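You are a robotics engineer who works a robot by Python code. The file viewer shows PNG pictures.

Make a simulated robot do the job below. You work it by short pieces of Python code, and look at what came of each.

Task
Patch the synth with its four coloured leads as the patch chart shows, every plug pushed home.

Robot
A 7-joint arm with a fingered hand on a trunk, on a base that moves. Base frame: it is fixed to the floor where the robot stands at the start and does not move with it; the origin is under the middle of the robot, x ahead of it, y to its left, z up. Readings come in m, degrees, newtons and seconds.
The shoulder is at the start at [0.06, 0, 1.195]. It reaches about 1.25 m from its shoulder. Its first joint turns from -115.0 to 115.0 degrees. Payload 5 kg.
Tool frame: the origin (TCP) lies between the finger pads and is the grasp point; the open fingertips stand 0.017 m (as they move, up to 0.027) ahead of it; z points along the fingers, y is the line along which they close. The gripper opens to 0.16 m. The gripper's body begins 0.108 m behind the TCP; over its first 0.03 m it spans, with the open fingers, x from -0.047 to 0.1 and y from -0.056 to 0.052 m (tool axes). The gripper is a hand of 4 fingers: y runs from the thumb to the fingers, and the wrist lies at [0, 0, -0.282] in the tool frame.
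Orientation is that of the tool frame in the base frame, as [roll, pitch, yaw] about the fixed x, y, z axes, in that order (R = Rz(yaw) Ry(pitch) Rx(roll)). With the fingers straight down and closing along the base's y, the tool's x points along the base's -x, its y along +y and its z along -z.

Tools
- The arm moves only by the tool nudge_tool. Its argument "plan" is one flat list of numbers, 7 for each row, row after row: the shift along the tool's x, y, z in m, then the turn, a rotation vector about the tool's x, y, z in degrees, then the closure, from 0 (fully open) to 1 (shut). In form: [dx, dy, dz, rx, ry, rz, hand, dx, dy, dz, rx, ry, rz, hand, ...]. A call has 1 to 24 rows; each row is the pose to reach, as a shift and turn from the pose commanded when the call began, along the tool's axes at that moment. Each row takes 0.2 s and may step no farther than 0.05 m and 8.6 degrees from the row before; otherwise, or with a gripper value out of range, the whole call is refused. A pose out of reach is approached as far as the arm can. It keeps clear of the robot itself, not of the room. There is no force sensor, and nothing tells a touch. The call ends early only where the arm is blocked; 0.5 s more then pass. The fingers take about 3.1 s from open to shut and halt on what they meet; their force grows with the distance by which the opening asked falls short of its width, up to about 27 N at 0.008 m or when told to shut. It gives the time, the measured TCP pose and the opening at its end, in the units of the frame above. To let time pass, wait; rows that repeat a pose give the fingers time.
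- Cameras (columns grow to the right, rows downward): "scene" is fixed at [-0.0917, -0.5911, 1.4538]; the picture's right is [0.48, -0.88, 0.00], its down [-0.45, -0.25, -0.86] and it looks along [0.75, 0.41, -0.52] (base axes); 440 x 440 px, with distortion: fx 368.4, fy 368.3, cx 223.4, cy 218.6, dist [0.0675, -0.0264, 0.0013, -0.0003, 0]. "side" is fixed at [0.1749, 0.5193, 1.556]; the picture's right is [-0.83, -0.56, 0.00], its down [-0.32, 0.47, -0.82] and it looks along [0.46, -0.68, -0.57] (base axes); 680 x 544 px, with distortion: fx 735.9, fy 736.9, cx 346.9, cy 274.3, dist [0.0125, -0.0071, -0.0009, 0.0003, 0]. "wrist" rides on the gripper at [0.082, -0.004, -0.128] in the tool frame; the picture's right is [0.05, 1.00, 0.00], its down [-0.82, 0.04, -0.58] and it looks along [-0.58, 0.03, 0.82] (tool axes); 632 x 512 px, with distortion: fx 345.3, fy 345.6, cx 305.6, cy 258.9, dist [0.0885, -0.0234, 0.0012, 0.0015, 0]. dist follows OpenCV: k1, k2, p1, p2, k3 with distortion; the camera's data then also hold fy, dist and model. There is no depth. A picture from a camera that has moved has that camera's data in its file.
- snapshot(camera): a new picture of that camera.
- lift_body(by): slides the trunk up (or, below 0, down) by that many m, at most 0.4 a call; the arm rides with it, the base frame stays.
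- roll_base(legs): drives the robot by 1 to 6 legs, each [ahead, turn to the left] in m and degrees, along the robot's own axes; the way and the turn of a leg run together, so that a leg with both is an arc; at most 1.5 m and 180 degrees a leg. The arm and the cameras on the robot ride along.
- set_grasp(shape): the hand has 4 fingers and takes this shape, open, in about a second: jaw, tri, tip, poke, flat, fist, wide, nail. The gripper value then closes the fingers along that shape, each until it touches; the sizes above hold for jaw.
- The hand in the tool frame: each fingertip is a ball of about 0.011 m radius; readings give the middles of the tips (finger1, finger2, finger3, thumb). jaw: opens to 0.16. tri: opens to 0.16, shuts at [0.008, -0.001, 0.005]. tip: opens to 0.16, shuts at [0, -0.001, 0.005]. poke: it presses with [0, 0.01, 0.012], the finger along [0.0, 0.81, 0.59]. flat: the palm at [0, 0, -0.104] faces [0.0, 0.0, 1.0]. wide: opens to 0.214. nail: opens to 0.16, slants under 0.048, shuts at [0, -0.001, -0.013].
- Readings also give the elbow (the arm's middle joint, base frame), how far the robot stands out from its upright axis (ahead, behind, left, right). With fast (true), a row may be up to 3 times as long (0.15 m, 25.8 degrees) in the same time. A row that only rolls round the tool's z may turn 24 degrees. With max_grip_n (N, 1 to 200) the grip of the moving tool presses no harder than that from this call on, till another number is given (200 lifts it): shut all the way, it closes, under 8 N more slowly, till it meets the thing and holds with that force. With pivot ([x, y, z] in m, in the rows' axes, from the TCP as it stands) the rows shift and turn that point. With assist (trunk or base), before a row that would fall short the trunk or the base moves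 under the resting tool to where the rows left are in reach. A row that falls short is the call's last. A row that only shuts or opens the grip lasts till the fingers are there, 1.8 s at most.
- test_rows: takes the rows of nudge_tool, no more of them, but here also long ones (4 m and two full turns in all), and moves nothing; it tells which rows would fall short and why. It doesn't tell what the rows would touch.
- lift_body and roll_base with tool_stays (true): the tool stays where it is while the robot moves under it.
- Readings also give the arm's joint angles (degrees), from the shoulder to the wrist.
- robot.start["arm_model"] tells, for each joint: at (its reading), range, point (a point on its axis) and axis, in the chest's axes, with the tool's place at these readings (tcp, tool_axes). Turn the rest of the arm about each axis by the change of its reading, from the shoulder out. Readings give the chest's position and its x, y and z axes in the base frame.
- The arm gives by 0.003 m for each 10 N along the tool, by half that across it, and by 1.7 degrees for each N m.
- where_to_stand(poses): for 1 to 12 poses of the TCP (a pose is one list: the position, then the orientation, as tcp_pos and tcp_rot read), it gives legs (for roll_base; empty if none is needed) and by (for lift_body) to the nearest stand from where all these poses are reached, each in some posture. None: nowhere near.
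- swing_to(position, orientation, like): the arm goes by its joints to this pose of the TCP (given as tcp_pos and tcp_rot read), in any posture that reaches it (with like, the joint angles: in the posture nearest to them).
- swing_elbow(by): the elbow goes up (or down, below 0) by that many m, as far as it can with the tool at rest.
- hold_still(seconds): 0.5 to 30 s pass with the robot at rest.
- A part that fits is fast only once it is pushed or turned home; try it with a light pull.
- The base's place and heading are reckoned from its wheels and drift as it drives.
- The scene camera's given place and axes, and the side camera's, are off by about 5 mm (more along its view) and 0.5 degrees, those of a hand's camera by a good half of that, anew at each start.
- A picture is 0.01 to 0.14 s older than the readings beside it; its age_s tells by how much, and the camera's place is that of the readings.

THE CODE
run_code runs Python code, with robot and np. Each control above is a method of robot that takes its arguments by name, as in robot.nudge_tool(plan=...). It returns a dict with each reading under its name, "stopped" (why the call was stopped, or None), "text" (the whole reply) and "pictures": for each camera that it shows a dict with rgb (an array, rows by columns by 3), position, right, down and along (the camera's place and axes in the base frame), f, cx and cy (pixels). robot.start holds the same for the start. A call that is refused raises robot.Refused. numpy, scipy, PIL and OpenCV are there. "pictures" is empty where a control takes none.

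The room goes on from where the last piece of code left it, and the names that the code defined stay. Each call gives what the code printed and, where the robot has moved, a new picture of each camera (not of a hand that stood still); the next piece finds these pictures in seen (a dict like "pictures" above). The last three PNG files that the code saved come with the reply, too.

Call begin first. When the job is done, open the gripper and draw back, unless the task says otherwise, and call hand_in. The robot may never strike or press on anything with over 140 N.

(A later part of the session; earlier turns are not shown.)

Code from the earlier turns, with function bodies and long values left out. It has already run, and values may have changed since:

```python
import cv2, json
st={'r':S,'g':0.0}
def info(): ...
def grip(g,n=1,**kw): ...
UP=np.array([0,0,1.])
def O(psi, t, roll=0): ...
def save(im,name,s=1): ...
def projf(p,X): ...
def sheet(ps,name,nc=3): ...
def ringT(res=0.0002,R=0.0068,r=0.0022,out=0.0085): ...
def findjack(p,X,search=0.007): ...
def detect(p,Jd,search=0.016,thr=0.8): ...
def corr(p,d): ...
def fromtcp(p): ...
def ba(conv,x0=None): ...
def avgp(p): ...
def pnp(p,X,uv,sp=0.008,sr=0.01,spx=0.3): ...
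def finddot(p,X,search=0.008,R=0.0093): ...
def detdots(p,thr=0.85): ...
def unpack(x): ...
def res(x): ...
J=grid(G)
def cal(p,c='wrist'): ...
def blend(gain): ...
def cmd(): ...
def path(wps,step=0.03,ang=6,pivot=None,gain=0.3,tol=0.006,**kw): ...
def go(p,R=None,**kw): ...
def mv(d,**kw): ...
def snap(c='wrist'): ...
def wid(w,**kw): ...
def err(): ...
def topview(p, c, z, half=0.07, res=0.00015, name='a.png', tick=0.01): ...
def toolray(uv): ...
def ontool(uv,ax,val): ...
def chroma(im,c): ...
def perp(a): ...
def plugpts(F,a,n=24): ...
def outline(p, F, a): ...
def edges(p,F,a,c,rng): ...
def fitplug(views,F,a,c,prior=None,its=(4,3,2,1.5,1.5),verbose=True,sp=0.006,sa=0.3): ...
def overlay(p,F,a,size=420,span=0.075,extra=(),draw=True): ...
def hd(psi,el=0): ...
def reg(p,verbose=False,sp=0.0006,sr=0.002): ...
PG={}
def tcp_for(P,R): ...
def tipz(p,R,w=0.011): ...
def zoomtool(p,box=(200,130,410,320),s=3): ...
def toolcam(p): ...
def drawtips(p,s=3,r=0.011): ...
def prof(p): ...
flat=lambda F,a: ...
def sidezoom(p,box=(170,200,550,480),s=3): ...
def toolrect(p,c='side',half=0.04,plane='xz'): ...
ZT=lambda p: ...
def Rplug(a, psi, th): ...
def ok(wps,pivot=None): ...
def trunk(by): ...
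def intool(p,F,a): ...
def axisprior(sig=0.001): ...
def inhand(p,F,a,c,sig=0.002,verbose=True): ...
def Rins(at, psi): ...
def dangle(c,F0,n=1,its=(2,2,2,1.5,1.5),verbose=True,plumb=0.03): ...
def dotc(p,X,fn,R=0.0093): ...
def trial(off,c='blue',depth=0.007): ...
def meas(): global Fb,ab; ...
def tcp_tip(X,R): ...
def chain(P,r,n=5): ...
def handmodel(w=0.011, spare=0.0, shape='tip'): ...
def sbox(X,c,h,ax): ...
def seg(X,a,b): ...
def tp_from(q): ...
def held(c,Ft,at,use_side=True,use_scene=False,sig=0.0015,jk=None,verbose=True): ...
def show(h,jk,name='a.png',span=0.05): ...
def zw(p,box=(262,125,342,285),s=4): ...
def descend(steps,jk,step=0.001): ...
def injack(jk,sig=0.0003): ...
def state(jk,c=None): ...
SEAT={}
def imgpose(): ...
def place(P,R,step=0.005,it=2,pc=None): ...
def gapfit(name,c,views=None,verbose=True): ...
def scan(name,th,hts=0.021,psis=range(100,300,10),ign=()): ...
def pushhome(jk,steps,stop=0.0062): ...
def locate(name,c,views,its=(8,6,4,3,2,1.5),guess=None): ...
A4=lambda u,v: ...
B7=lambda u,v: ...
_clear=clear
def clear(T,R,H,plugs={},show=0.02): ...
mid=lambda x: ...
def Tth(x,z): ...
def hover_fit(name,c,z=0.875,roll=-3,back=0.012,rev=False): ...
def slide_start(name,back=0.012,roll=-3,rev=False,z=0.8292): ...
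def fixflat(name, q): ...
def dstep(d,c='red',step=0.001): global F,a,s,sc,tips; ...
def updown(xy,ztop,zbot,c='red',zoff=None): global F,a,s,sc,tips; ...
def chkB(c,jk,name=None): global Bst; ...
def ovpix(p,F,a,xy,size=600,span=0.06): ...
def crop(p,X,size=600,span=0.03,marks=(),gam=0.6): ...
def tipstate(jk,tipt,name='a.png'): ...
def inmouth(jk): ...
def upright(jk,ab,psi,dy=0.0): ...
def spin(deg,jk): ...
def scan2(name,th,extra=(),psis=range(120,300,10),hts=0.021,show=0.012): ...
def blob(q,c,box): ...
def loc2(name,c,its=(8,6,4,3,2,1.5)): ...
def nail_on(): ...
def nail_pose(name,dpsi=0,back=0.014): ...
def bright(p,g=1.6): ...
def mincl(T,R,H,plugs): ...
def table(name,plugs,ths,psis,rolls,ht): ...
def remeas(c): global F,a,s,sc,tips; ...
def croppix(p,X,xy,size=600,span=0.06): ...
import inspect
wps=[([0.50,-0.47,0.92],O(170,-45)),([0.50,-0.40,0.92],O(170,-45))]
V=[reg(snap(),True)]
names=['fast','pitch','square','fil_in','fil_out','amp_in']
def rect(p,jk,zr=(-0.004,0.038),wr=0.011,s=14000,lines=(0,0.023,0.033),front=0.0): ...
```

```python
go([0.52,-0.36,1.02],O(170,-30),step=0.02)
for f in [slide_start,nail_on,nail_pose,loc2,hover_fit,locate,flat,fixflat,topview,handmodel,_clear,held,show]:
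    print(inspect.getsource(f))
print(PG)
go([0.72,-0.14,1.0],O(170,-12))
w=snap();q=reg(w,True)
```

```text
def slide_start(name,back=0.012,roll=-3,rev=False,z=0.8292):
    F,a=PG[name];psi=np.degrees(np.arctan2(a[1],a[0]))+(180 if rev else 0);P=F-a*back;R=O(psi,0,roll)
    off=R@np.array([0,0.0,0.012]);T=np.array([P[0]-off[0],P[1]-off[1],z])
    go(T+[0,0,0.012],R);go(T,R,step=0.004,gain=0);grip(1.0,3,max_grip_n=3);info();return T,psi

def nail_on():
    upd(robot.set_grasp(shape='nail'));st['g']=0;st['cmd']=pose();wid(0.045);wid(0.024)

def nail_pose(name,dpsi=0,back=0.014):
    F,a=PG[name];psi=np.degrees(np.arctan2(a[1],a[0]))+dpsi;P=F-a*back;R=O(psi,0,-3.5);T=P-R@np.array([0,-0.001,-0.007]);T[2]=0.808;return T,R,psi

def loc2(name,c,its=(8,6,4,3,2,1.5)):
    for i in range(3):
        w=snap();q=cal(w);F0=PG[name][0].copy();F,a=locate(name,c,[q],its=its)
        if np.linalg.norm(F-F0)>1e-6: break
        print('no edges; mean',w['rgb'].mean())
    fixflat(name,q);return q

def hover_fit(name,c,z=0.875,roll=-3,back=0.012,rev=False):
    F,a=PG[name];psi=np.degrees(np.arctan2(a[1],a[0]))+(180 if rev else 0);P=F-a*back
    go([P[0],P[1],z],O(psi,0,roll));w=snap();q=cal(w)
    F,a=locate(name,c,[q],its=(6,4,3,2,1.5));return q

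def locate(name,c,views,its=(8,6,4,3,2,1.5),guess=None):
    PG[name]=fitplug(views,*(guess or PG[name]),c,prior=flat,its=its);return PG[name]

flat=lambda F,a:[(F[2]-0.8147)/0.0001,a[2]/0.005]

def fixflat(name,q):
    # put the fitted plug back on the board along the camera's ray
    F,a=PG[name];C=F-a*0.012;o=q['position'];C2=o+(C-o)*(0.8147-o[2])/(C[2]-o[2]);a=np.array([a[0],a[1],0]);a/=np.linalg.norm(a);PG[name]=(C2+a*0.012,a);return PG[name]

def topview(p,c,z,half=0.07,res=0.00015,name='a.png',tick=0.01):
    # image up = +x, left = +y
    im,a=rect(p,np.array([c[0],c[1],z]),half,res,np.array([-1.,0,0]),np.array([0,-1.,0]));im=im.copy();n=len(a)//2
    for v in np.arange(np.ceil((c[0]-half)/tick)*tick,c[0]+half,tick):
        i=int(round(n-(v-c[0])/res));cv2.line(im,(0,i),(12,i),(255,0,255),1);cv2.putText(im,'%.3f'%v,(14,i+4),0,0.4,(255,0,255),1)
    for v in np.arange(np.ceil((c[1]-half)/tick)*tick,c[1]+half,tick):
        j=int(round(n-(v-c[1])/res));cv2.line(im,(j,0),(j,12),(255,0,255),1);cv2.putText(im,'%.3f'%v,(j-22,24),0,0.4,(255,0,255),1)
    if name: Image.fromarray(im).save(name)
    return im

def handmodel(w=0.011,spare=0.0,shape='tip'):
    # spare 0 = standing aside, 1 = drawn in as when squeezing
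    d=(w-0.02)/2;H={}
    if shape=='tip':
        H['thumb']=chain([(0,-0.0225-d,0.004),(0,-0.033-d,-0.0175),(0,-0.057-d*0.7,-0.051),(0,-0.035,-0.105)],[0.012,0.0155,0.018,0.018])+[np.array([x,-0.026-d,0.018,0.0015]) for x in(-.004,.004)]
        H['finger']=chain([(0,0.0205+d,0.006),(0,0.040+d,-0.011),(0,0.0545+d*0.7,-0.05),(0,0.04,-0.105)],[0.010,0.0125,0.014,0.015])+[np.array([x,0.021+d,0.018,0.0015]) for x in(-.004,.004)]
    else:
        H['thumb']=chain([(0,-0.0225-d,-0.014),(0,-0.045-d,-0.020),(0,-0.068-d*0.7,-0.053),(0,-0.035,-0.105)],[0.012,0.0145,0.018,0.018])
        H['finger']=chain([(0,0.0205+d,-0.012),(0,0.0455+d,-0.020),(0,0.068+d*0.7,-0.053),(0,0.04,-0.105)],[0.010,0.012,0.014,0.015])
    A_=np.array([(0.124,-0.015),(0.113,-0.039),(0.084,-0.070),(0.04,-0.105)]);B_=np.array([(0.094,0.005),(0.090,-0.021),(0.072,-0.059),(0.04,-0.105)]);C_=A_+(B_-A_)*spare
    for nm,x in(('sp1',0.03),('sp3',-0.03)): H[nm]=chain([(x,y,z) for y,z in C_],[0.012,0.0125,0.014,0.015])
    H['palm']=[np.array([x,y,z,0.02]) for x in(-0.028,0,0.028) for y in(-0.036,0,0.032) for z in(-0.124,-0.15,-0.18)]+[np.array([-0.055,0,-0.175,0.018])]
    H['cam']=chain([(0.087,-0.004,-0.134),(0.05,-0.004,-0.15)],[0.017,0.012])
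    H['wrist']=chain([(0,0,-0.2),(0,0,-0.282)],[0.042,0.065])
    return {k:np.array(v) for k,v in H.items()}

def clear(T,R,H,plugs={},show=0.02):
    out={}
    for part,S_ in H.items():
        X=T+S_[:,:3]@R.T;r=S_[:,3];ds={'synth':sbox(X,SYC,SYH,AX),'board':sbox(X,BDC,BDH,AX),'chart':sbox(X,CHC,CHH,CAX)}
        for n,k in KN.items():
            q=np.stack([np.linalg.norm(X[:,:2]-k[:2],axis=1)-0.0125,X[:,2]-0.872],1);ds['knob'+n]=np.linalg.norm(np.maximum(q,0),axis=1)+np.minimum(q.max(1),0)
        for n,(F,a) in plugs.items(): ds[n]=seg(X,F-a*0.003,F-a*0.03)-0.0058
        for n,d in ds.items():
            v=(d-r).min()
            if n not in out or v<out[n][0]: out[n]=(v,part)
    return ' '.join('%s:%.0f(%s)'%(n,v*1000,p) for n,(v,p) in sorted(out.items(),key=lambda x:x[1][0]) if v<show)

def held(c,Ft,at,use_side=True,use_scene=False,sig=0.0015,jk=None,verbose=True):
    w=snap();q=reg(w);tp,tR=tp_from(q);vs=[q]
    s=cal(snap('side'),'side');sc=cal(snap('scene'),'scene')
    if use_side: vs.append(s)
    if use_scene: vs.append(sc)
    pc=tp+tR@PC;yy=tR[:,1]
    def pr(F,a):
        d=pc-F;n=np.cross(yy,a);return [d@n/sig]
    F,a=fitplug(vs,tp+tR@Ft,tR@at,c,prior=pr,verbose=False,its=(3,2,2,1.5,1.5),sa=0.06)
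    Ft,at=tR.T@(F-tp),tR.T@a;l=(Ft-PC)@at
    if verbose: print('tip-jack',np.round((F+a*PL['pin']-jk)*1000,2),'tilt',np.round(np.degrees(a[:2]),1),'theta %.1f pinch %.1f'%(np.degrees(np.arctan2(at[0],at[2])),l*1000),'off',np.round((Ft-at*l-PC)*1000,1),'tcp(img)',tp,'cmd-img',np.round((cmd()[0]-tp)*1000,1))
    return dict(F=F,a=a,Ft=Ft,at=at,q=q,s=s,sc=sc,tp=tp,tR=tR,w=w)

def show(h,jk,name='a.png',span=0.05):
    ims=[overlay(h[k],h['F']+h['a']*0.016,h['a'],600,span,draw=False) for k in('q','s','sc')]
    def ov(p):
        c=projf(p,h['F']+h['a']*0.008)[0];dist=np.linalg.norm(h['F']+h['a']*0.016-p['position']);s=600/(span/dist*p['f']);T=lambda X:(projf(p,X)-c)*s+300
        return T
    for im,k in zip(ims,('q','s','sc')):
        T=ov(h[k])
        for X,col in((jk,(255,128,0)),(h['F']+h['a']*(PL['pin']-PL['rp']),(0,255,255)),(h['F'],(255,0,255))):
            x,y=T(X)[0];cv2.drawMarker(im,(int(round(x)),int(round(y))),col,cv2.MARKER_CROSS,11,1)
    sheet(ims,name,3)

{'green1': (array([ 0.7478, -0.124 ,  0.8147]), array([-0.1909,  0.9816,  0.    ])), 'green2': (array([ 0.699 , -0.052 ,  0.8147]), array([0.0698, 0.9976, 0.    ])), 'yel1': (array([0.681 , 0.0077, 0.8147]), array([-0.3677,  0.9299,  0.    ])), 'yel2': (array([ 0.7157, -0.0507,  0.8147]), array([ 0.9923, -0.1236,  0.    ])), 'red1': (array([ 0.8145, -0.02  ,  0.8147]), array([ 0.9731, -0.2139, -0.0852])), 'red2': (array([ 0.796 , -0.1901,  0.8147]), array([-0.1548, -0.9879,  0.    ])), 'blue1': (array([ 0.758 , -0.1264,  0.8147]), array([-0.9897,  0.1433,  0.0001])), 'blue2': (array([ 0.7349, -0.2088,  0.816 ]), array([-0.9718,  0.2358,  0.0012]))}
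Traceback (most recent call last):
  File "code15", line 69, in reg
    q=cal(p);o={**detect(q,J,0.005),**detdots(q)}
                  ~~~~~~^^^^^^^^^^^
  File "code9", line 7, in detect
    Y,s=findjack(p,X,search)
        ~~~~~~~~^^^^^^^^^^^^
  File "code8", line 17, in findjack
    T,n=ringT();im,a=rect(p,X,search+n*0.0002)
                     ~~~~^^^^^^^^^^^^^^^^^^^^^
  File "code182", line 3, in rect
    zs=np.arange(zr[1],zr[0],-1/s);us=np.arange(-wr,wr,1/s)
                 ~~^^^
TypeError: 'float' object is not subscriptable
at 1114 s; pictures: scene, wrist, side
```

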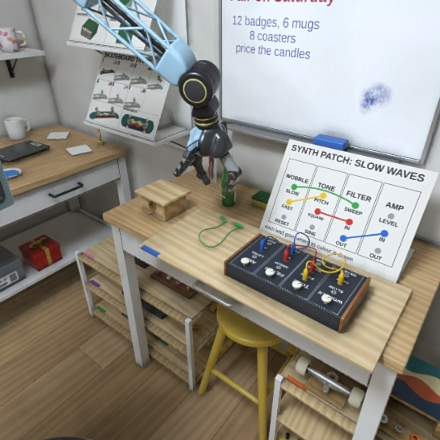

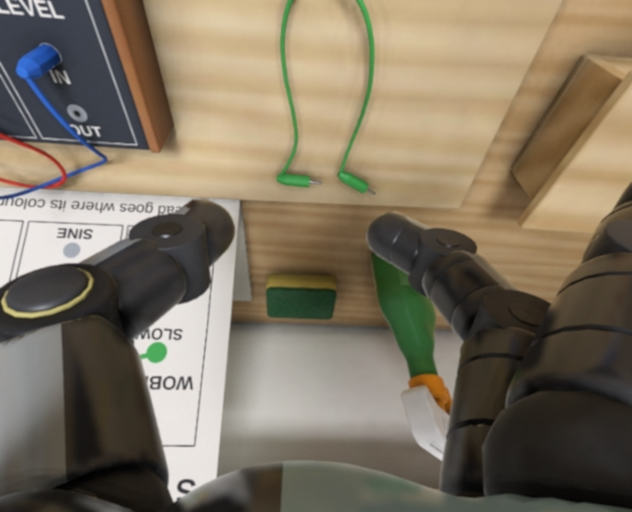

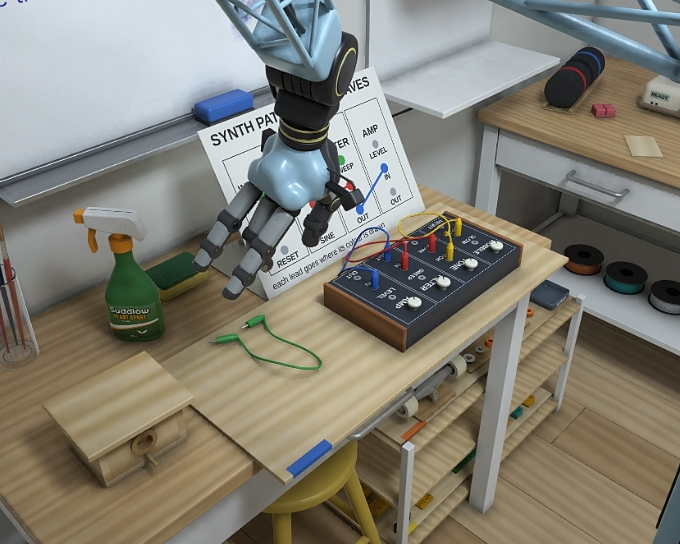

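```python
rectplug=rect
import linecache
def rect(p,X,half=0.014,res=0.0002,e1=np.array([1.,0,0]),e2=np.array([0,1.,0])):
    n=int(round(half/res));a=np.arange(-n,n+1)*res
    g=X+a[:,None,None]*e1+a[None,:,None]*e2
    uv=projf(p,g.reshape(-1,3)).reshape(len(a),len(a),2).astype(np.float32)
    return cv2.remap(p['rgb'],uv[...,0],uv[...,1],cv2.INTER_CUBIC,borderValue=0),a
w=snap();q=reg(w,True)
locate('green2','green',[q],guess=(np.array([0.833,-0.092,0.8147]),hd(48)))
locate('green1','green',[q],guess=(np.array([0.822,-0.149,0.8147]),hd(85)))
topview(q,(0.78,-0.13),0.8147,0.12,0.0003,'a.png',0.02)
for nm in ('green2',):
  for dpsi in (0,180):
    T,R_,psi=nail_pose(nm,dpsi,0.015)
    for w_,sp in((0.024,0),(0.01,1)):
        print(nm,dpsi,clear(T,R_,handmodel(w_,sp,'nail'),{'green1':PG['green1']},0.03))
```

```text
reg 3 [ 0.5289 -0.5827  0.1227  0.7328  0.6839  0.0623] 0.06
green F [ 0.8322 -0.093   0.8147] a [ 0.6544  0.7561 -0.0002] psi 49.1 el -0.0 med 0.24 n [41] sd [0.29 0.21 0.1 ] [0.8 0.3]
green F [ 0.8181 -0.1487  0.8147] a [0.2699 0.9629 0.0003] psi 74.3 el 0.0 med 0.21 n [41] sd [0.32 0.19 0.1 ] [1.  0.3]
green2 0 board:-1(thumb) green1:24(finger) chart:25(sp3) bottle:36(cam)
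green2 0 board:-0(thumb) green1:24(finger) bottle:36(cam)
green2 180 board:-1(thumb) green1:21(thumb) house:40(sp3) bottle:40(palm)
green2 180 board:-12(sp1) green1:21(thumb) bottle:40(palm)
at 1114 s; pictures: a.png
```

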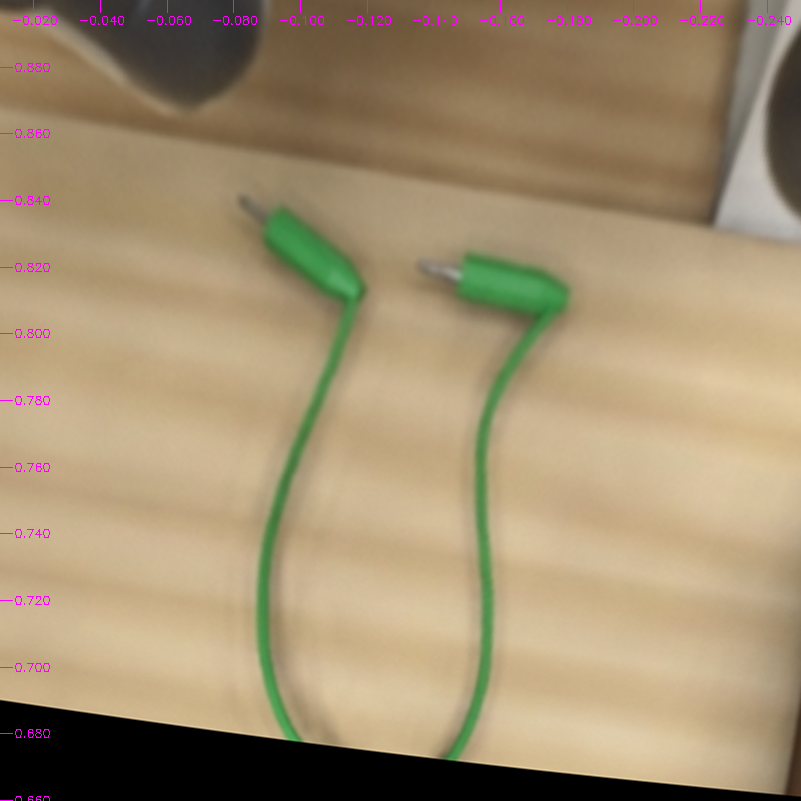

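```python
T,R,psi=nail_pose('green2',180,0.015);print(T,psi)
carry=[([0.80,-0.085,0.835],O(238,0,-3.5)),([0.76,-0.055,0.835],O(258,0,-3.5)),([0.70,-0.025,0.835],O(285,0,-3.5)),([0.64,0.0,0.83],O(308,0,-3.5)),([0.585,0.010,0.825],O(322,0,-3.5))]
edge=[([0.548,0.014,0.822],O(-28,0,-3.5)),([0.519,0.016,0.812],O(-22,8,-3)),([0.519,0.014,0.792],O(-18,26,-2)),([0.528,0.010,0.778],O(-15,38,0))]
for P_,R_ in carry: print(clear(np.array(P_),R_,handmodel(0.01,1,'nail'),{},0.03),'|',clear(np.array(P_),R_,handmodel(0.01,0,'nail'),{},0.03))
print(ok([(T+[-0.03,0,0.15],R),(T,R)]+carry+edge))
print(st['r']['text'])
nail_on()
path([(T+[-0.03,0,0.15],R),(T+[0,0,0.04],R)],step=0.02);q=loc2('green2','green');info()
save(overlay(q,*PG['green2'],600,0.12),'a.png')
```

```text
[ 0.8213 -0.1035  0.808 ] 229.12581046354745
board:15(sp1) | board:27(thumb) house:42(sp3)
board:15(sp1) | board:27(thumb)
board:15(sp1) house:38(thumb) | board:27(thumb) house:38(thumb)
board:10(sp1) house:16(thumb) | board:22(thumb) house:16(thumb)
board:5(sp1) | board:17(thumb)
True
t: 1113.8
tcp_pos: [0.7187, -0.14, 1.0017]
tcp_rot: [179.9, 12.1, 170.0]
gripper_width: 0.0582
shape: tip
fingertips: [[0.0298, 0.1236, -0.0124], [0.0, 0.04, 0.0075], [-0.0299, 0.1235, -0.015], [-0.0002, -0.0429, 0.005]]
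joint angles: [-28.3, 66.3, -54.5, 109.7, -90.4, -45.1, 21.8]
elbow: [0.4875, 0.1917, 1.5617]
joints allow a turn about the tool's z of: [150.0, -190.0]
trunk travel left (down, up): [-0.739, 0.251]
robot x, y, heading: [-0.0017, -0.0008, 0.0]
stands out: [0.779, 0.31, 0.35, 0.35]
chest position: [0.0007, -0.0007, 1.3831]
chest axes: [[1.0, -0.0001, 0.0], [0.0001, 1.0, 0.0002], [0.0, -0.0002, 1.0]]
green F [ 0.8313 -0.0934  0.8147] a [ 0.6364  0.7713 -0.0003] psi 50.5 el -0.0 med 0.31 n [42] sd [0.21 0.19 0.13] [0.7 0.3]
t 1123.2 pos [0.8218, -0.1054, 0.8465] rot [176.4, -0.4, -131.0] w 0.0237 q [-18.4, 85.5, -48.8, 72.7, -110.4, -56.5, -4.6] elbow [0.5453, 0.1274, 1.3915] chest z 1.3832
at 1123 s; pictures: scene, wrist, side, a.png
```

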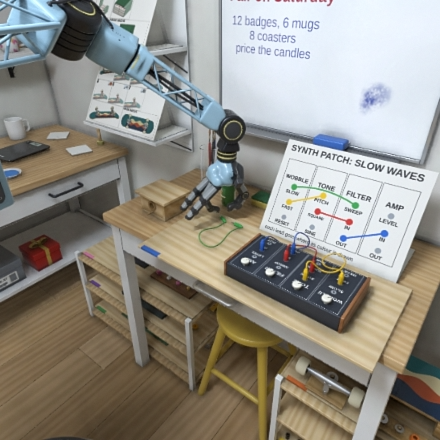

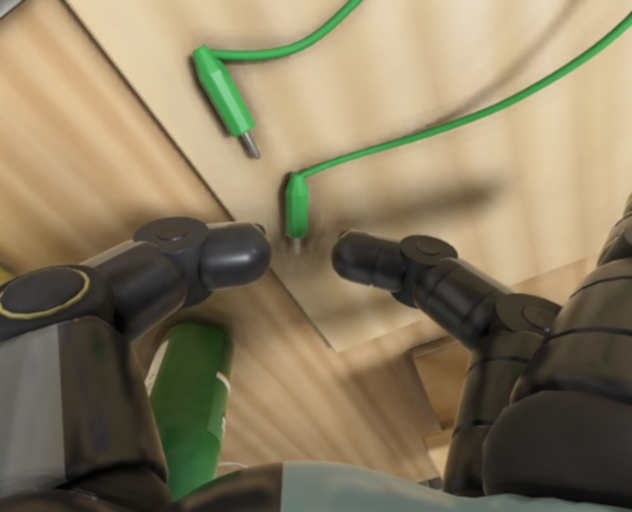

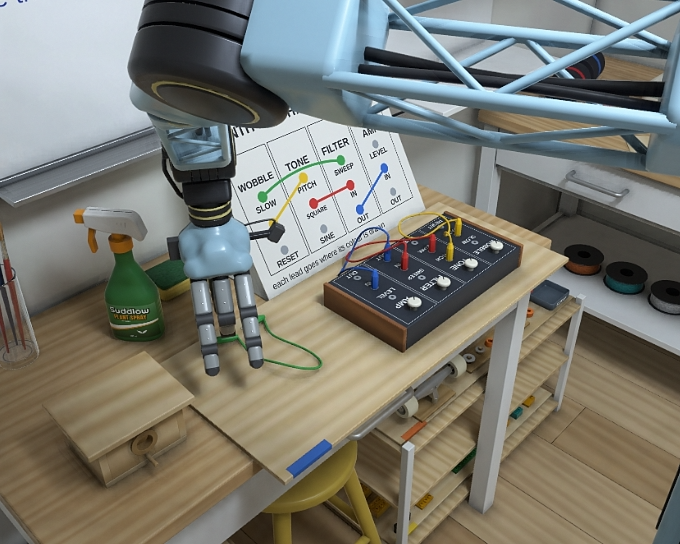

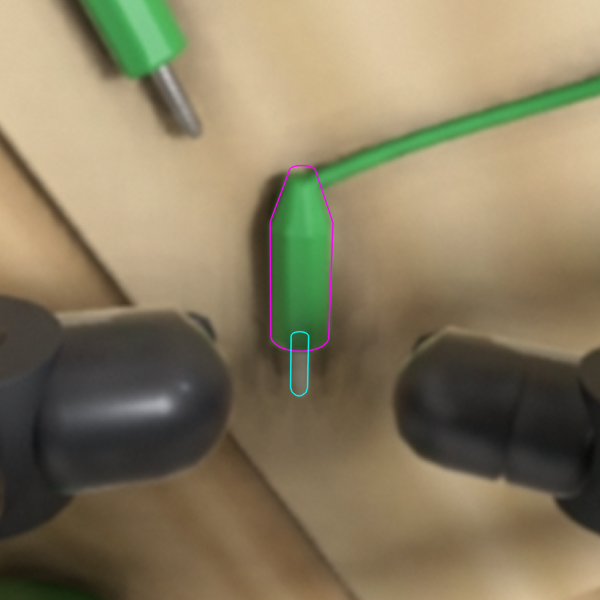

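```python
T,R,psi=nail_pose('green2',180,0.015)
go(T+[0,0,0.008],R,step=0.01);go(T,R,step=0.002,gain=0);w1=snap()
grip(0.975,4,max_grip_n=5);info();w2=snap();print(st['r']['fingertips'])
mv([0,0,0.014],step=0.004,gain=0);print(st['r']['gripper_width']);w3=snap()
sheet([zoomtool(w1),zoomtool(w2),zoomtool(w3)],'a.png',3)
```

```text
t 1127.8 pos [0.8191, -0.1034, 0.8094] rot [175.9, -0.1, -129.7] w 0.0067 q [-17.2, 88.7, -47.6, 69.7, -109.7, -55.4, -5.2] elbow [0.5476, 0.119, 1.3644] chest z 1.3832
[[0.0301, 0.1072, -0.0027], [0.0005, 0.0122, -0.0116], [-0.0298, 0.1082, -0.0023], [0.0001, -0.016, -0.0148]]
0.0067
at 1129 s; pictures: scene, wrist, side, a.png
```

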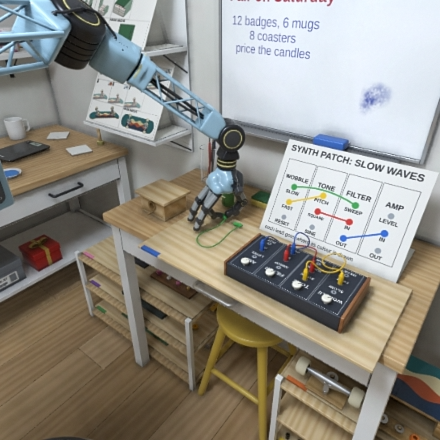

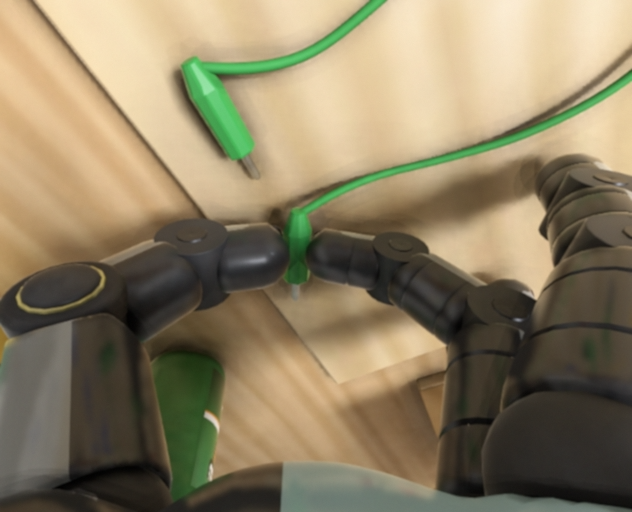

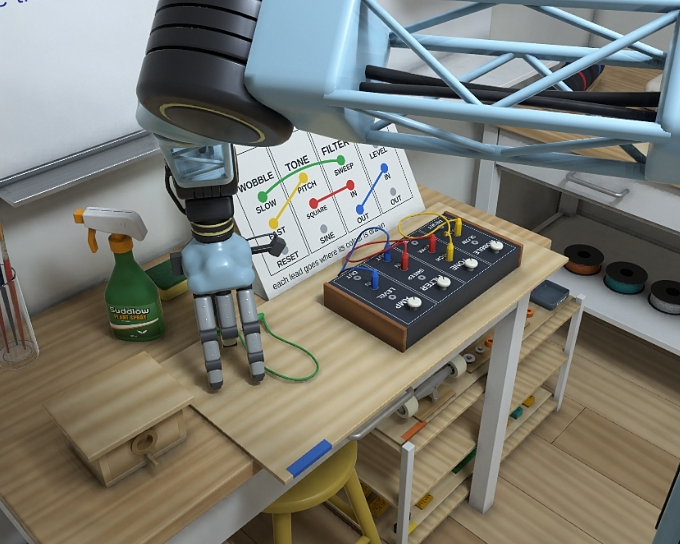

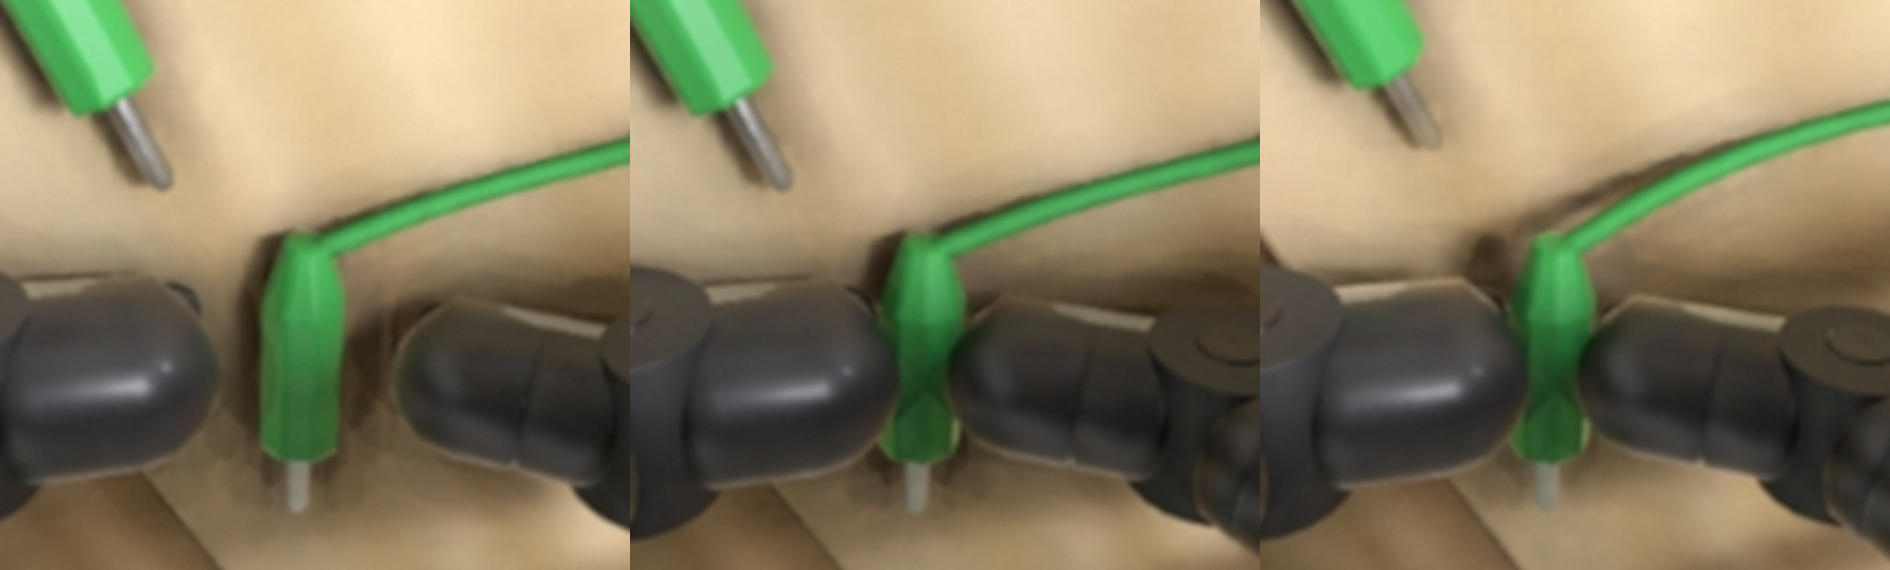

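```python
carry=[([0.805,-0.088,0.833],O(238,0,-3.5)),([0.76,-0.058,0.835],O(258,0,-3.5)),([0.70,-0.035,0.835],O(285,0,-3.5)),([0.64,-0.014,0.83],O(308,0,-3.5)),([0.585,0.003,0.826],O(322,0,-3.5))]
for P_,R_ in carry[2:]: print(clear(np.array(P_),R_,handmodel(0.01,1,'nail'),{},0.03))
ims=[]
for x in carry[:3]:
    path([x],step=0.007,ang=4);ims.append(snap());print(st['r']['gripper_width'])
sheet(ims,'a.png',3)
```

```text
board:15(sp1) house:48(thumb)
board:10(sp1) house:25(thumb)
board:6(sp1)
0.0067
0.0067
0.0067
at 1135 s; pictures: scene, wrist, side, a.png
```

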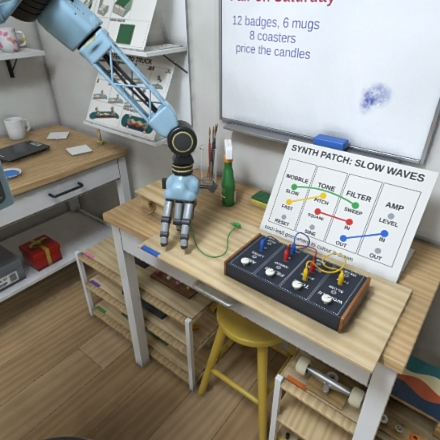

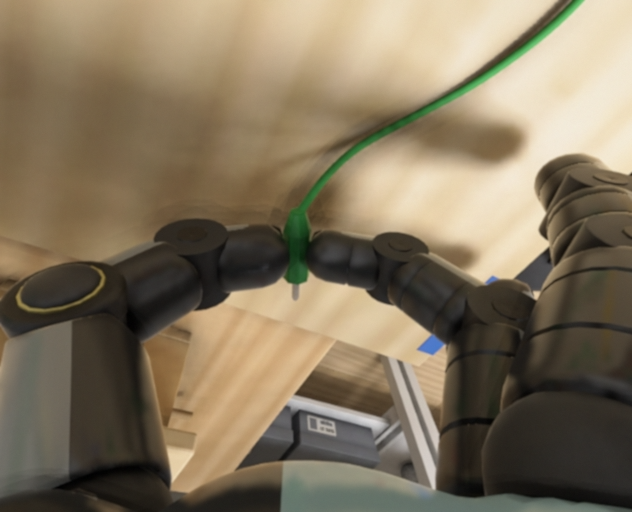

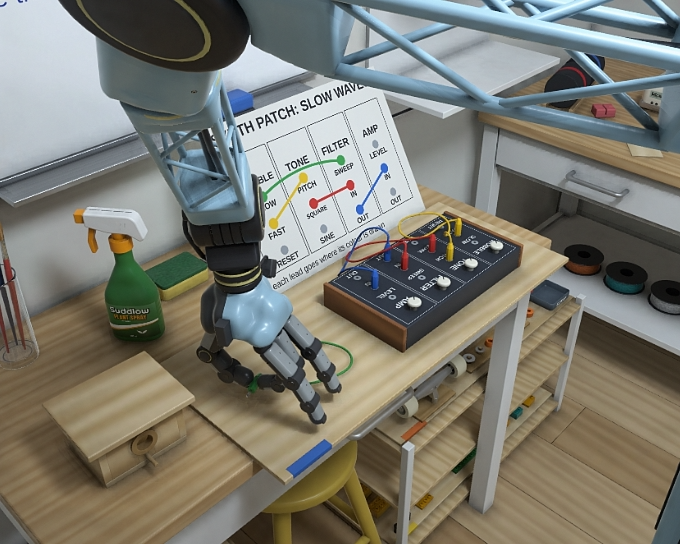

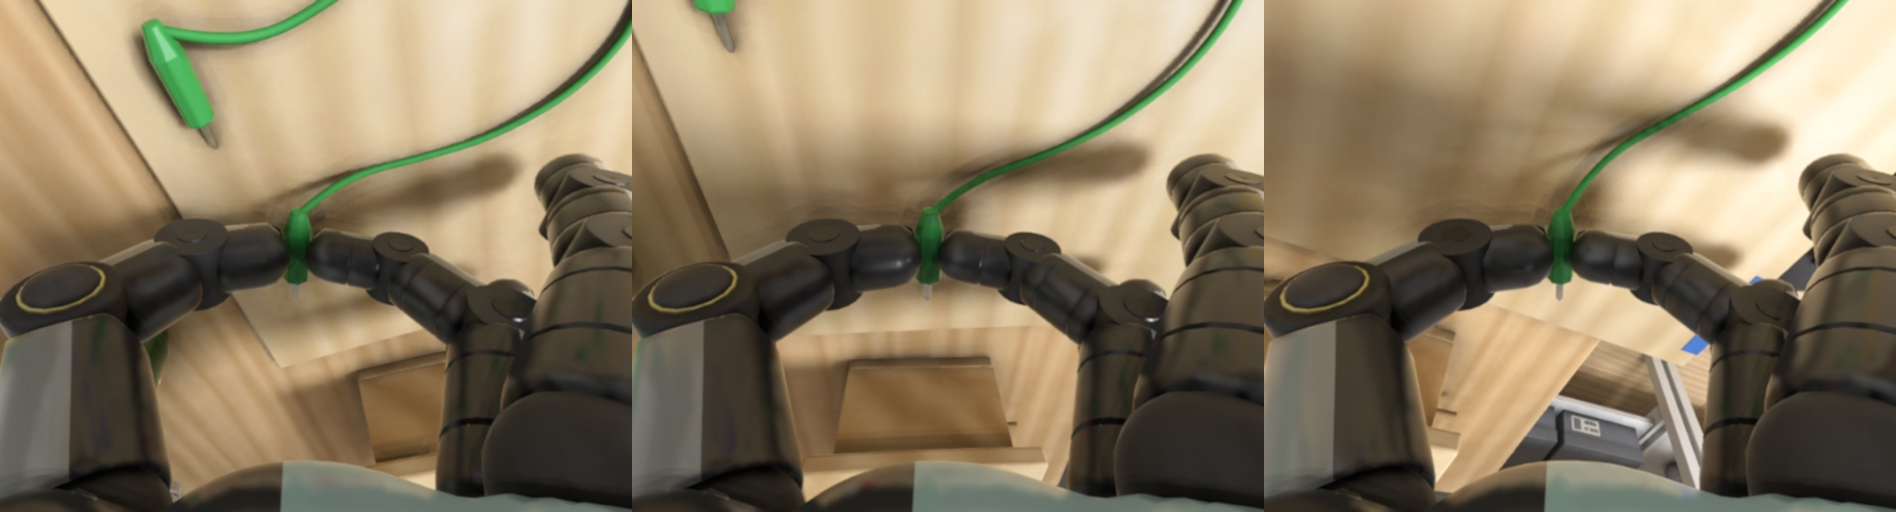

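```python
ims=[]
for x in carry[3:]:
    path([x],step=0.007,ang=4);ims.append(snap());print(st['r']['gripper_width'])
info()
s=cal(snap('side'),'side');sc=cal(snap('scene'),'scene')
sheet([topview(s,(0.70,-0.09),0.812,half=0.18,res=0.0005,name=None,tick=0.04),topview(sc,(0.70,-0.09),0.812,half=0.18,res=0.0005,name=None,tick=0.04)],'a.png',2)
```

```text
0.0067
0.0067
t 1139.8 pos [0.5851, 0.0042, 0.8255] rot [176.6, 0.1, -38.2] w 0.0067 q [-23.6, 68.3, -24.4, 112.9, -99.3, -20.9, -118.8] elbow [0.5056, 0.1752, 1.5327] chest z 1.3842
at 1140 s; pictures: scene, wrist, side, a.png
```

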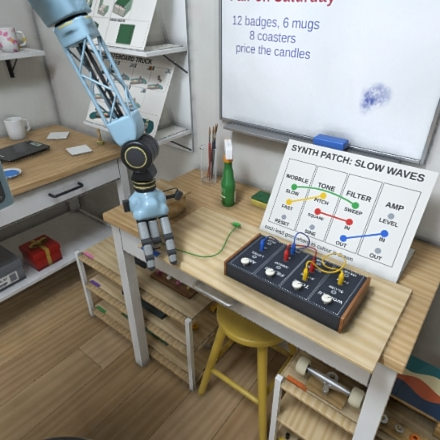

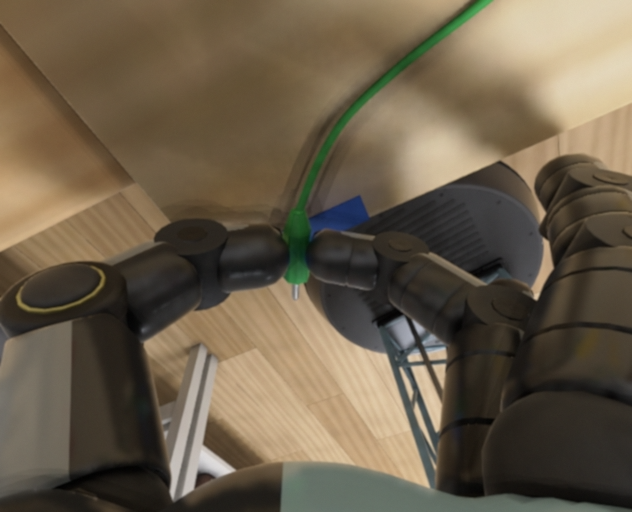

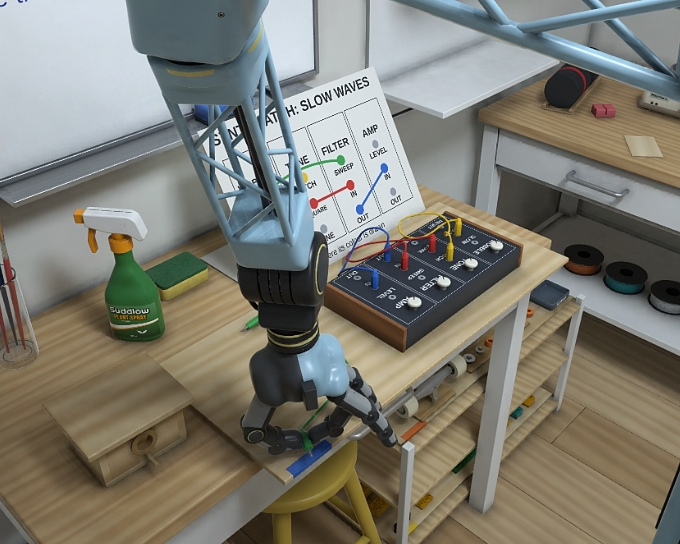

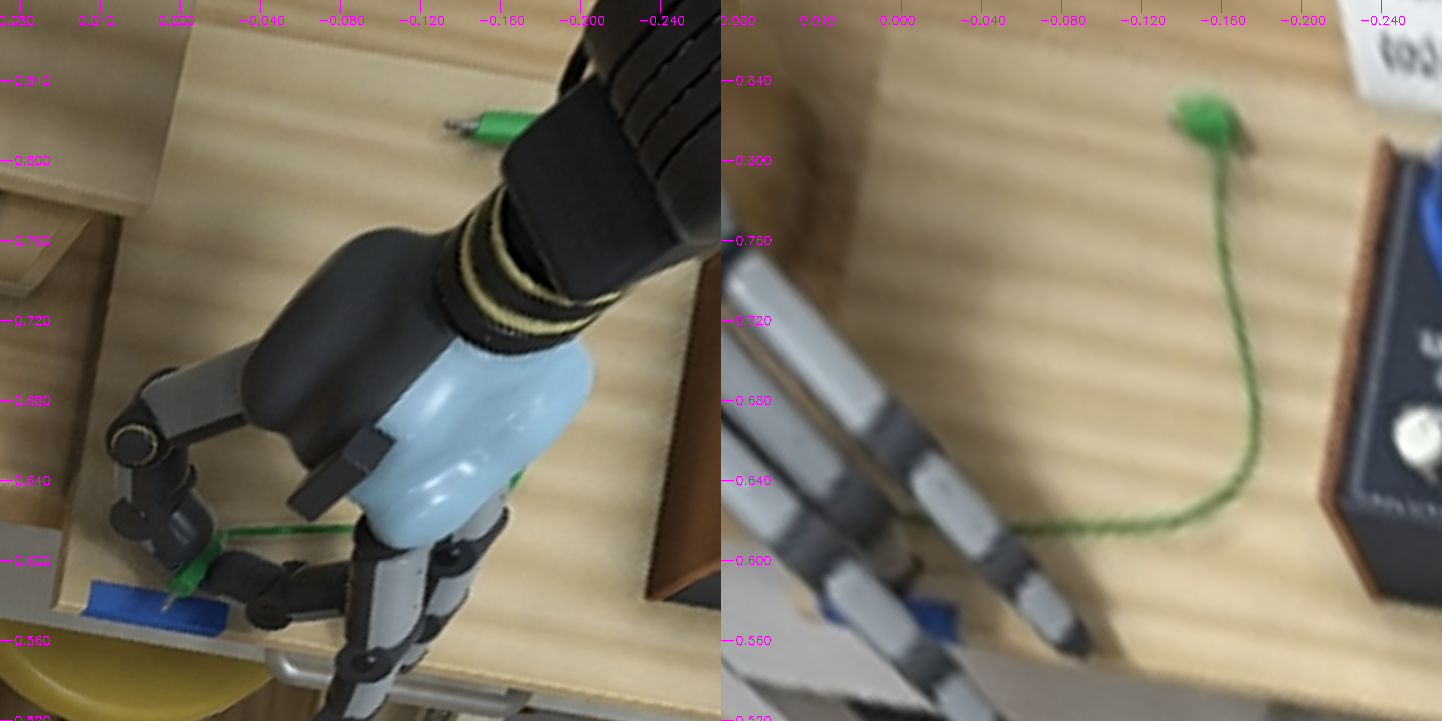

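```python
edge=[([0.548,0.016,0.822],O(-28,0,-3.5)),([0.517,0.024,0.813],O(-24,8,-3)),([0.517,0.021,0.792],O(-20,26,-2)),([0.528,0.016,0.778],O(-17,38,0))]
for P_,R_ in edge: print(clear(np.array(P_),R_,handmodel(0.024,0,'nail'),{},0.02))
ims=[]
if ok(edge):
    for x in edge:
        path([x],step=0.006,ang=4,gain=0);info();ims.append(snap())
s=cal(snap('side'),'side');sc=cal(snap('scene'),'scene')
sheet([topview(s,(0.68,-0.09),0.812,half=0.18,res=0.0005,name=None,tick=0.04),topview(sc,(0.68,-0.09),0.812,half=0.18,res=0.0005,name=None,tick=0.04)],'a.png',2)
sheet(ims,'b.png',2)
```

```text
board:16(thumb)



t 1141.6 pos [0.5485, 0.0158, 0.82] rot [176.7, 0.0, -27.8] w 0.0067 q [-21.4, 66.7, -18.9, 117.9, -85.5, -14.7, -143.7] elbow [0.5054, 0.1616, 1.5437] chest z 1.3842
t 1143.6 pos [0.5183, 0.0227, 0.8115] rot [176.9, -8.0, -23.4] w 0.0066 q [-42.8, 76.5, -34.3, 124.9, -52.7, -31.8, -163.6] elbow [0.4395, 0.318, 1.4655] chest z 1.3858
t 1145.3 pos [0.5176, 0.0204, 0.791] rot [177.6, -25.9, -19.0] w 0.0066 q [-65.3, 95.8, -41.6, 129.2, -21.3, -46.9, -166.2] elbow [0.2916, 0.4363, 1.3046] chest z 1.3863
path short 0.012996153277027788 8.997255387976287 t: 1145.9
tcp_pos: [0.5209, 0.0203, 0.788]
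tcp_rot: [178.5, -29.4, -18.5]
gripper_width: 0.0066
shape: nail
fingertips: [[0.0297, 0.1008, 0.0012], [0.0003, 0.0117, -0.0111], [-0.03, 0.1017, 0.0012], [0.0001, -0.016, -0.0148]]
joint angles: [-66.9, 97.9, -40.7, 129.2, -14.9, -48.0, -168.4]
elbow: [0.2763, 0.4389, 1.2852]
out of reach, approached as far as the arm can: row 2 (row 2: the arm would me
t 1145.9 pos [0.5209, 0.0203, 0.788] rot [178.5, -29.4, -18.5] w 0.0066 q [-66.9, 97.9, -40.7, 129.2, -14.9, -48.0, -168.4] elbow [0.2763, 0.4389, 1.2852] chest z 1.3877
at 1146 s; pictures: scene, wrist, side, a.png, b.png
```

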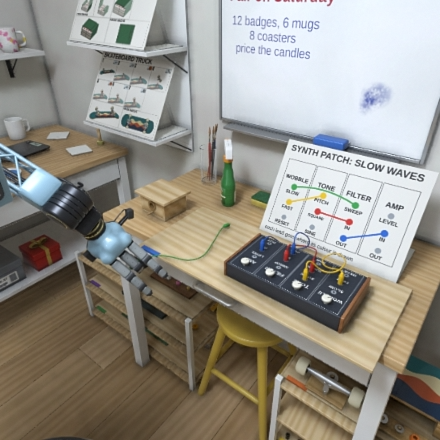

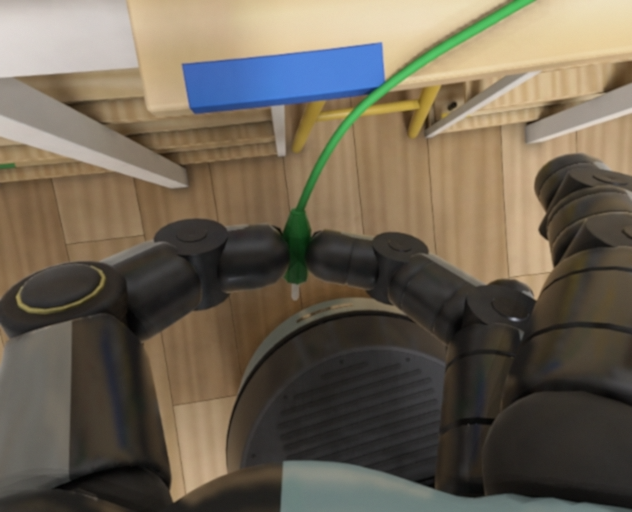

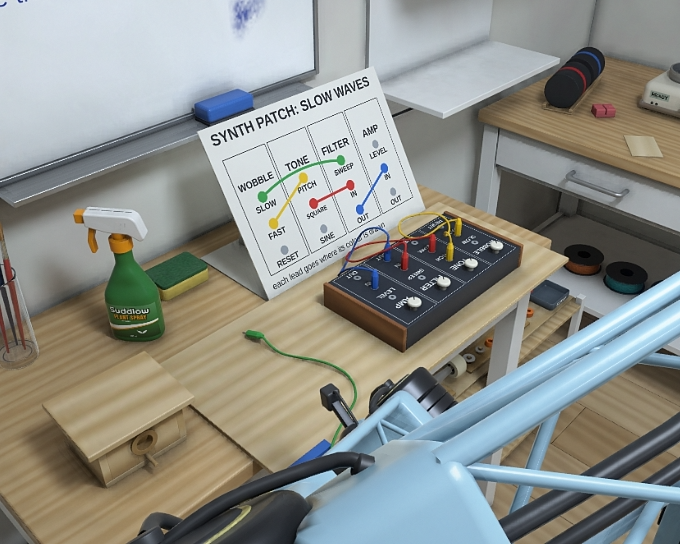

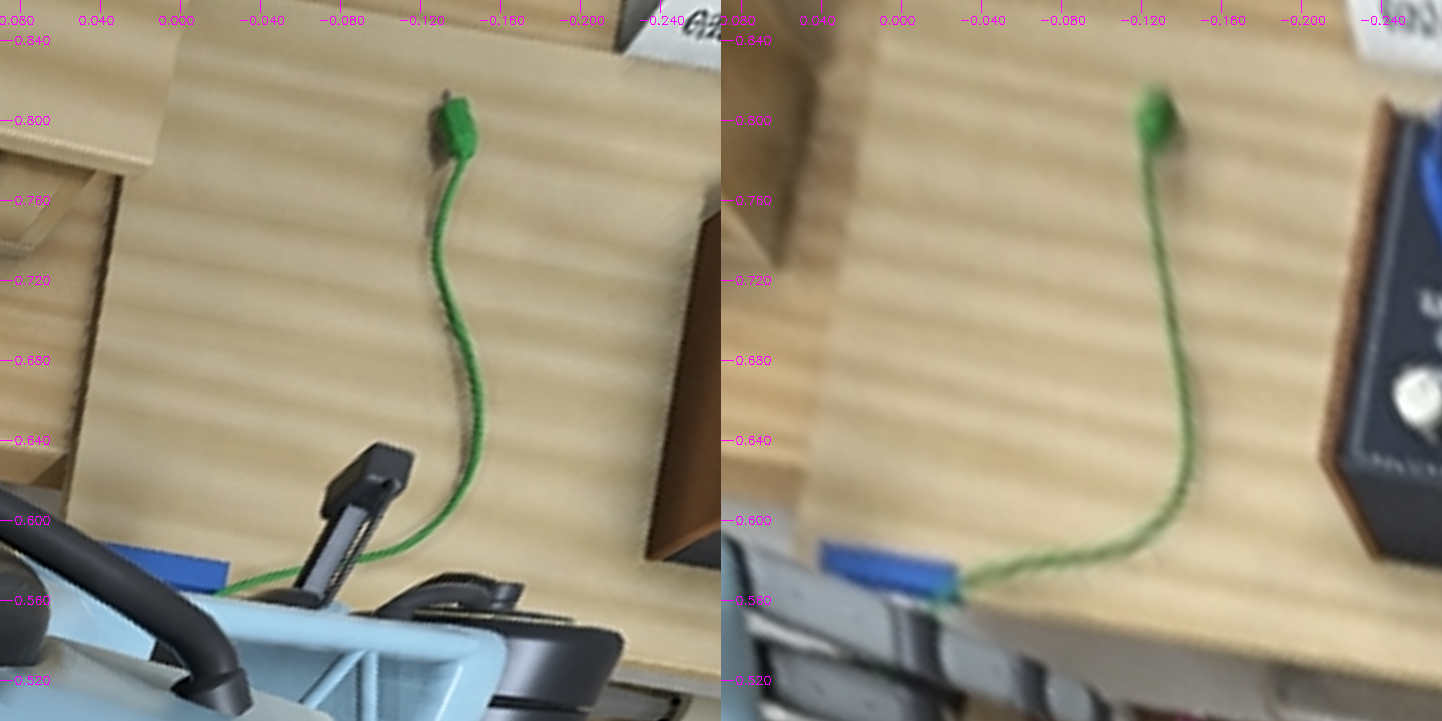

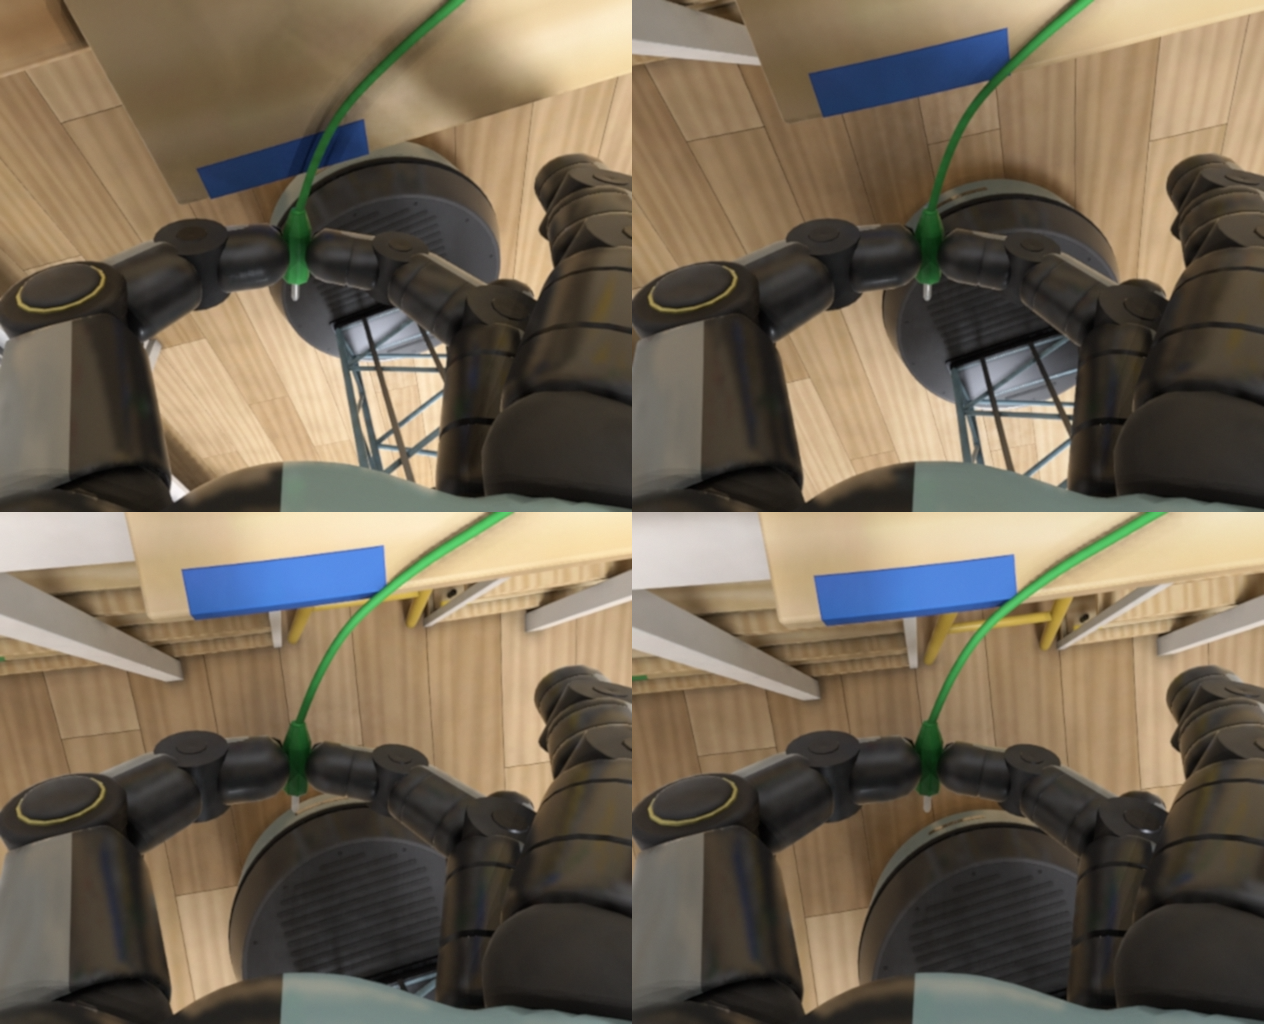

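```python
back=[([0.517,0.021,0.797],O(-22,24,-2)),([0.517,0.022,0.816],O(-27,8,-3)),([0.548,0.012,0.826],O(-32,0,-3.5)),([0.60,0.0,0.828],O(-45,0,-3.5)),([0.675,-0.025,0.828],O(-62,0,-3.5))]
for P_,R_ in back: print(clear(np.array(P_),R_,handmodel(0.024,0,'nail'),{},0.02),'|',clear(np.array(P_),R_,handmodel(0.01,0.7,'nail'),{},0.02))
if ok(back):
    for x in back:
        if not path([x],step=0.007,ang=4,gain=0): break
        info()
s=cal(snap('side'),'side');sc=cal(snap('scene'),'scene')
sheet([topview(s,(0.70,-0.09),0.812,half=0.18,res=0.0005,name=None,tick=0.04),topview(sc,(0.70,-0.09),0.812,half=0.18,res=0.0005,name=None,tick=0.04)],'a.png',2)
```

```text
| 
 | 
board:19(thumb) | 
board:19(thumb) | board:14(sp1)
board:19(thumb) house:27(thumb) | board:14(sp1) house:30(thumb)
t 1146.9 pos [0.517, 0.0205, 0.796] rot [177.7, -24.0, -21.1] w 0.0043 q [-64.2, 93.7, -42.5, 129.7, -25.9, -46.1, -163.1] elbow [0.3001, 0.4347, 1.318] chest z 1.3817
t 1148.6 pos [0.5176, 0.0207, 0.8164] rot [176.8, -8.0, -26.6] w 0.0038 q [-52.3, 83.8, -43.6, 125.0, -58.2, -42.1, -147.2] elbow [0.3896, 0.3777, 1.4084] chest z 1.3846
t 1150.1 pos [0.5471, 0.011, 0.825] rot [176.4, 0.2, -31.8] w 0.0038 q [-43.7, 79.9, -43.7, 117.8, -79.5, -42.4, -131.2] elbow [0.4405, 0.3223, 1.4422] chest z 1.3845
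t 1152.0 pos [0.5991, -0.0006, 0.8272] rot [176.4, 0.2, -44.8] w 0.0038 q [-39.8, 80.1, -44.9, 110.7, -87.8, -43.3, -111.4] elbow [0.4619, 0.2976, 1.4417] chest z 1.3845
t 1154.9 pos [0.6749, -0.0258, 0.827] rot [176.6, -0.1, -62.0] w 0.0038 q [-34.9, 82.8, -47.9, 99.4, -95.9, -47.5, -86.0] elbow [0.4875, 0.2593, 1.4212] chest z 1.3845
at 1155 s; pictures: scene, wrist, side, a.png
```

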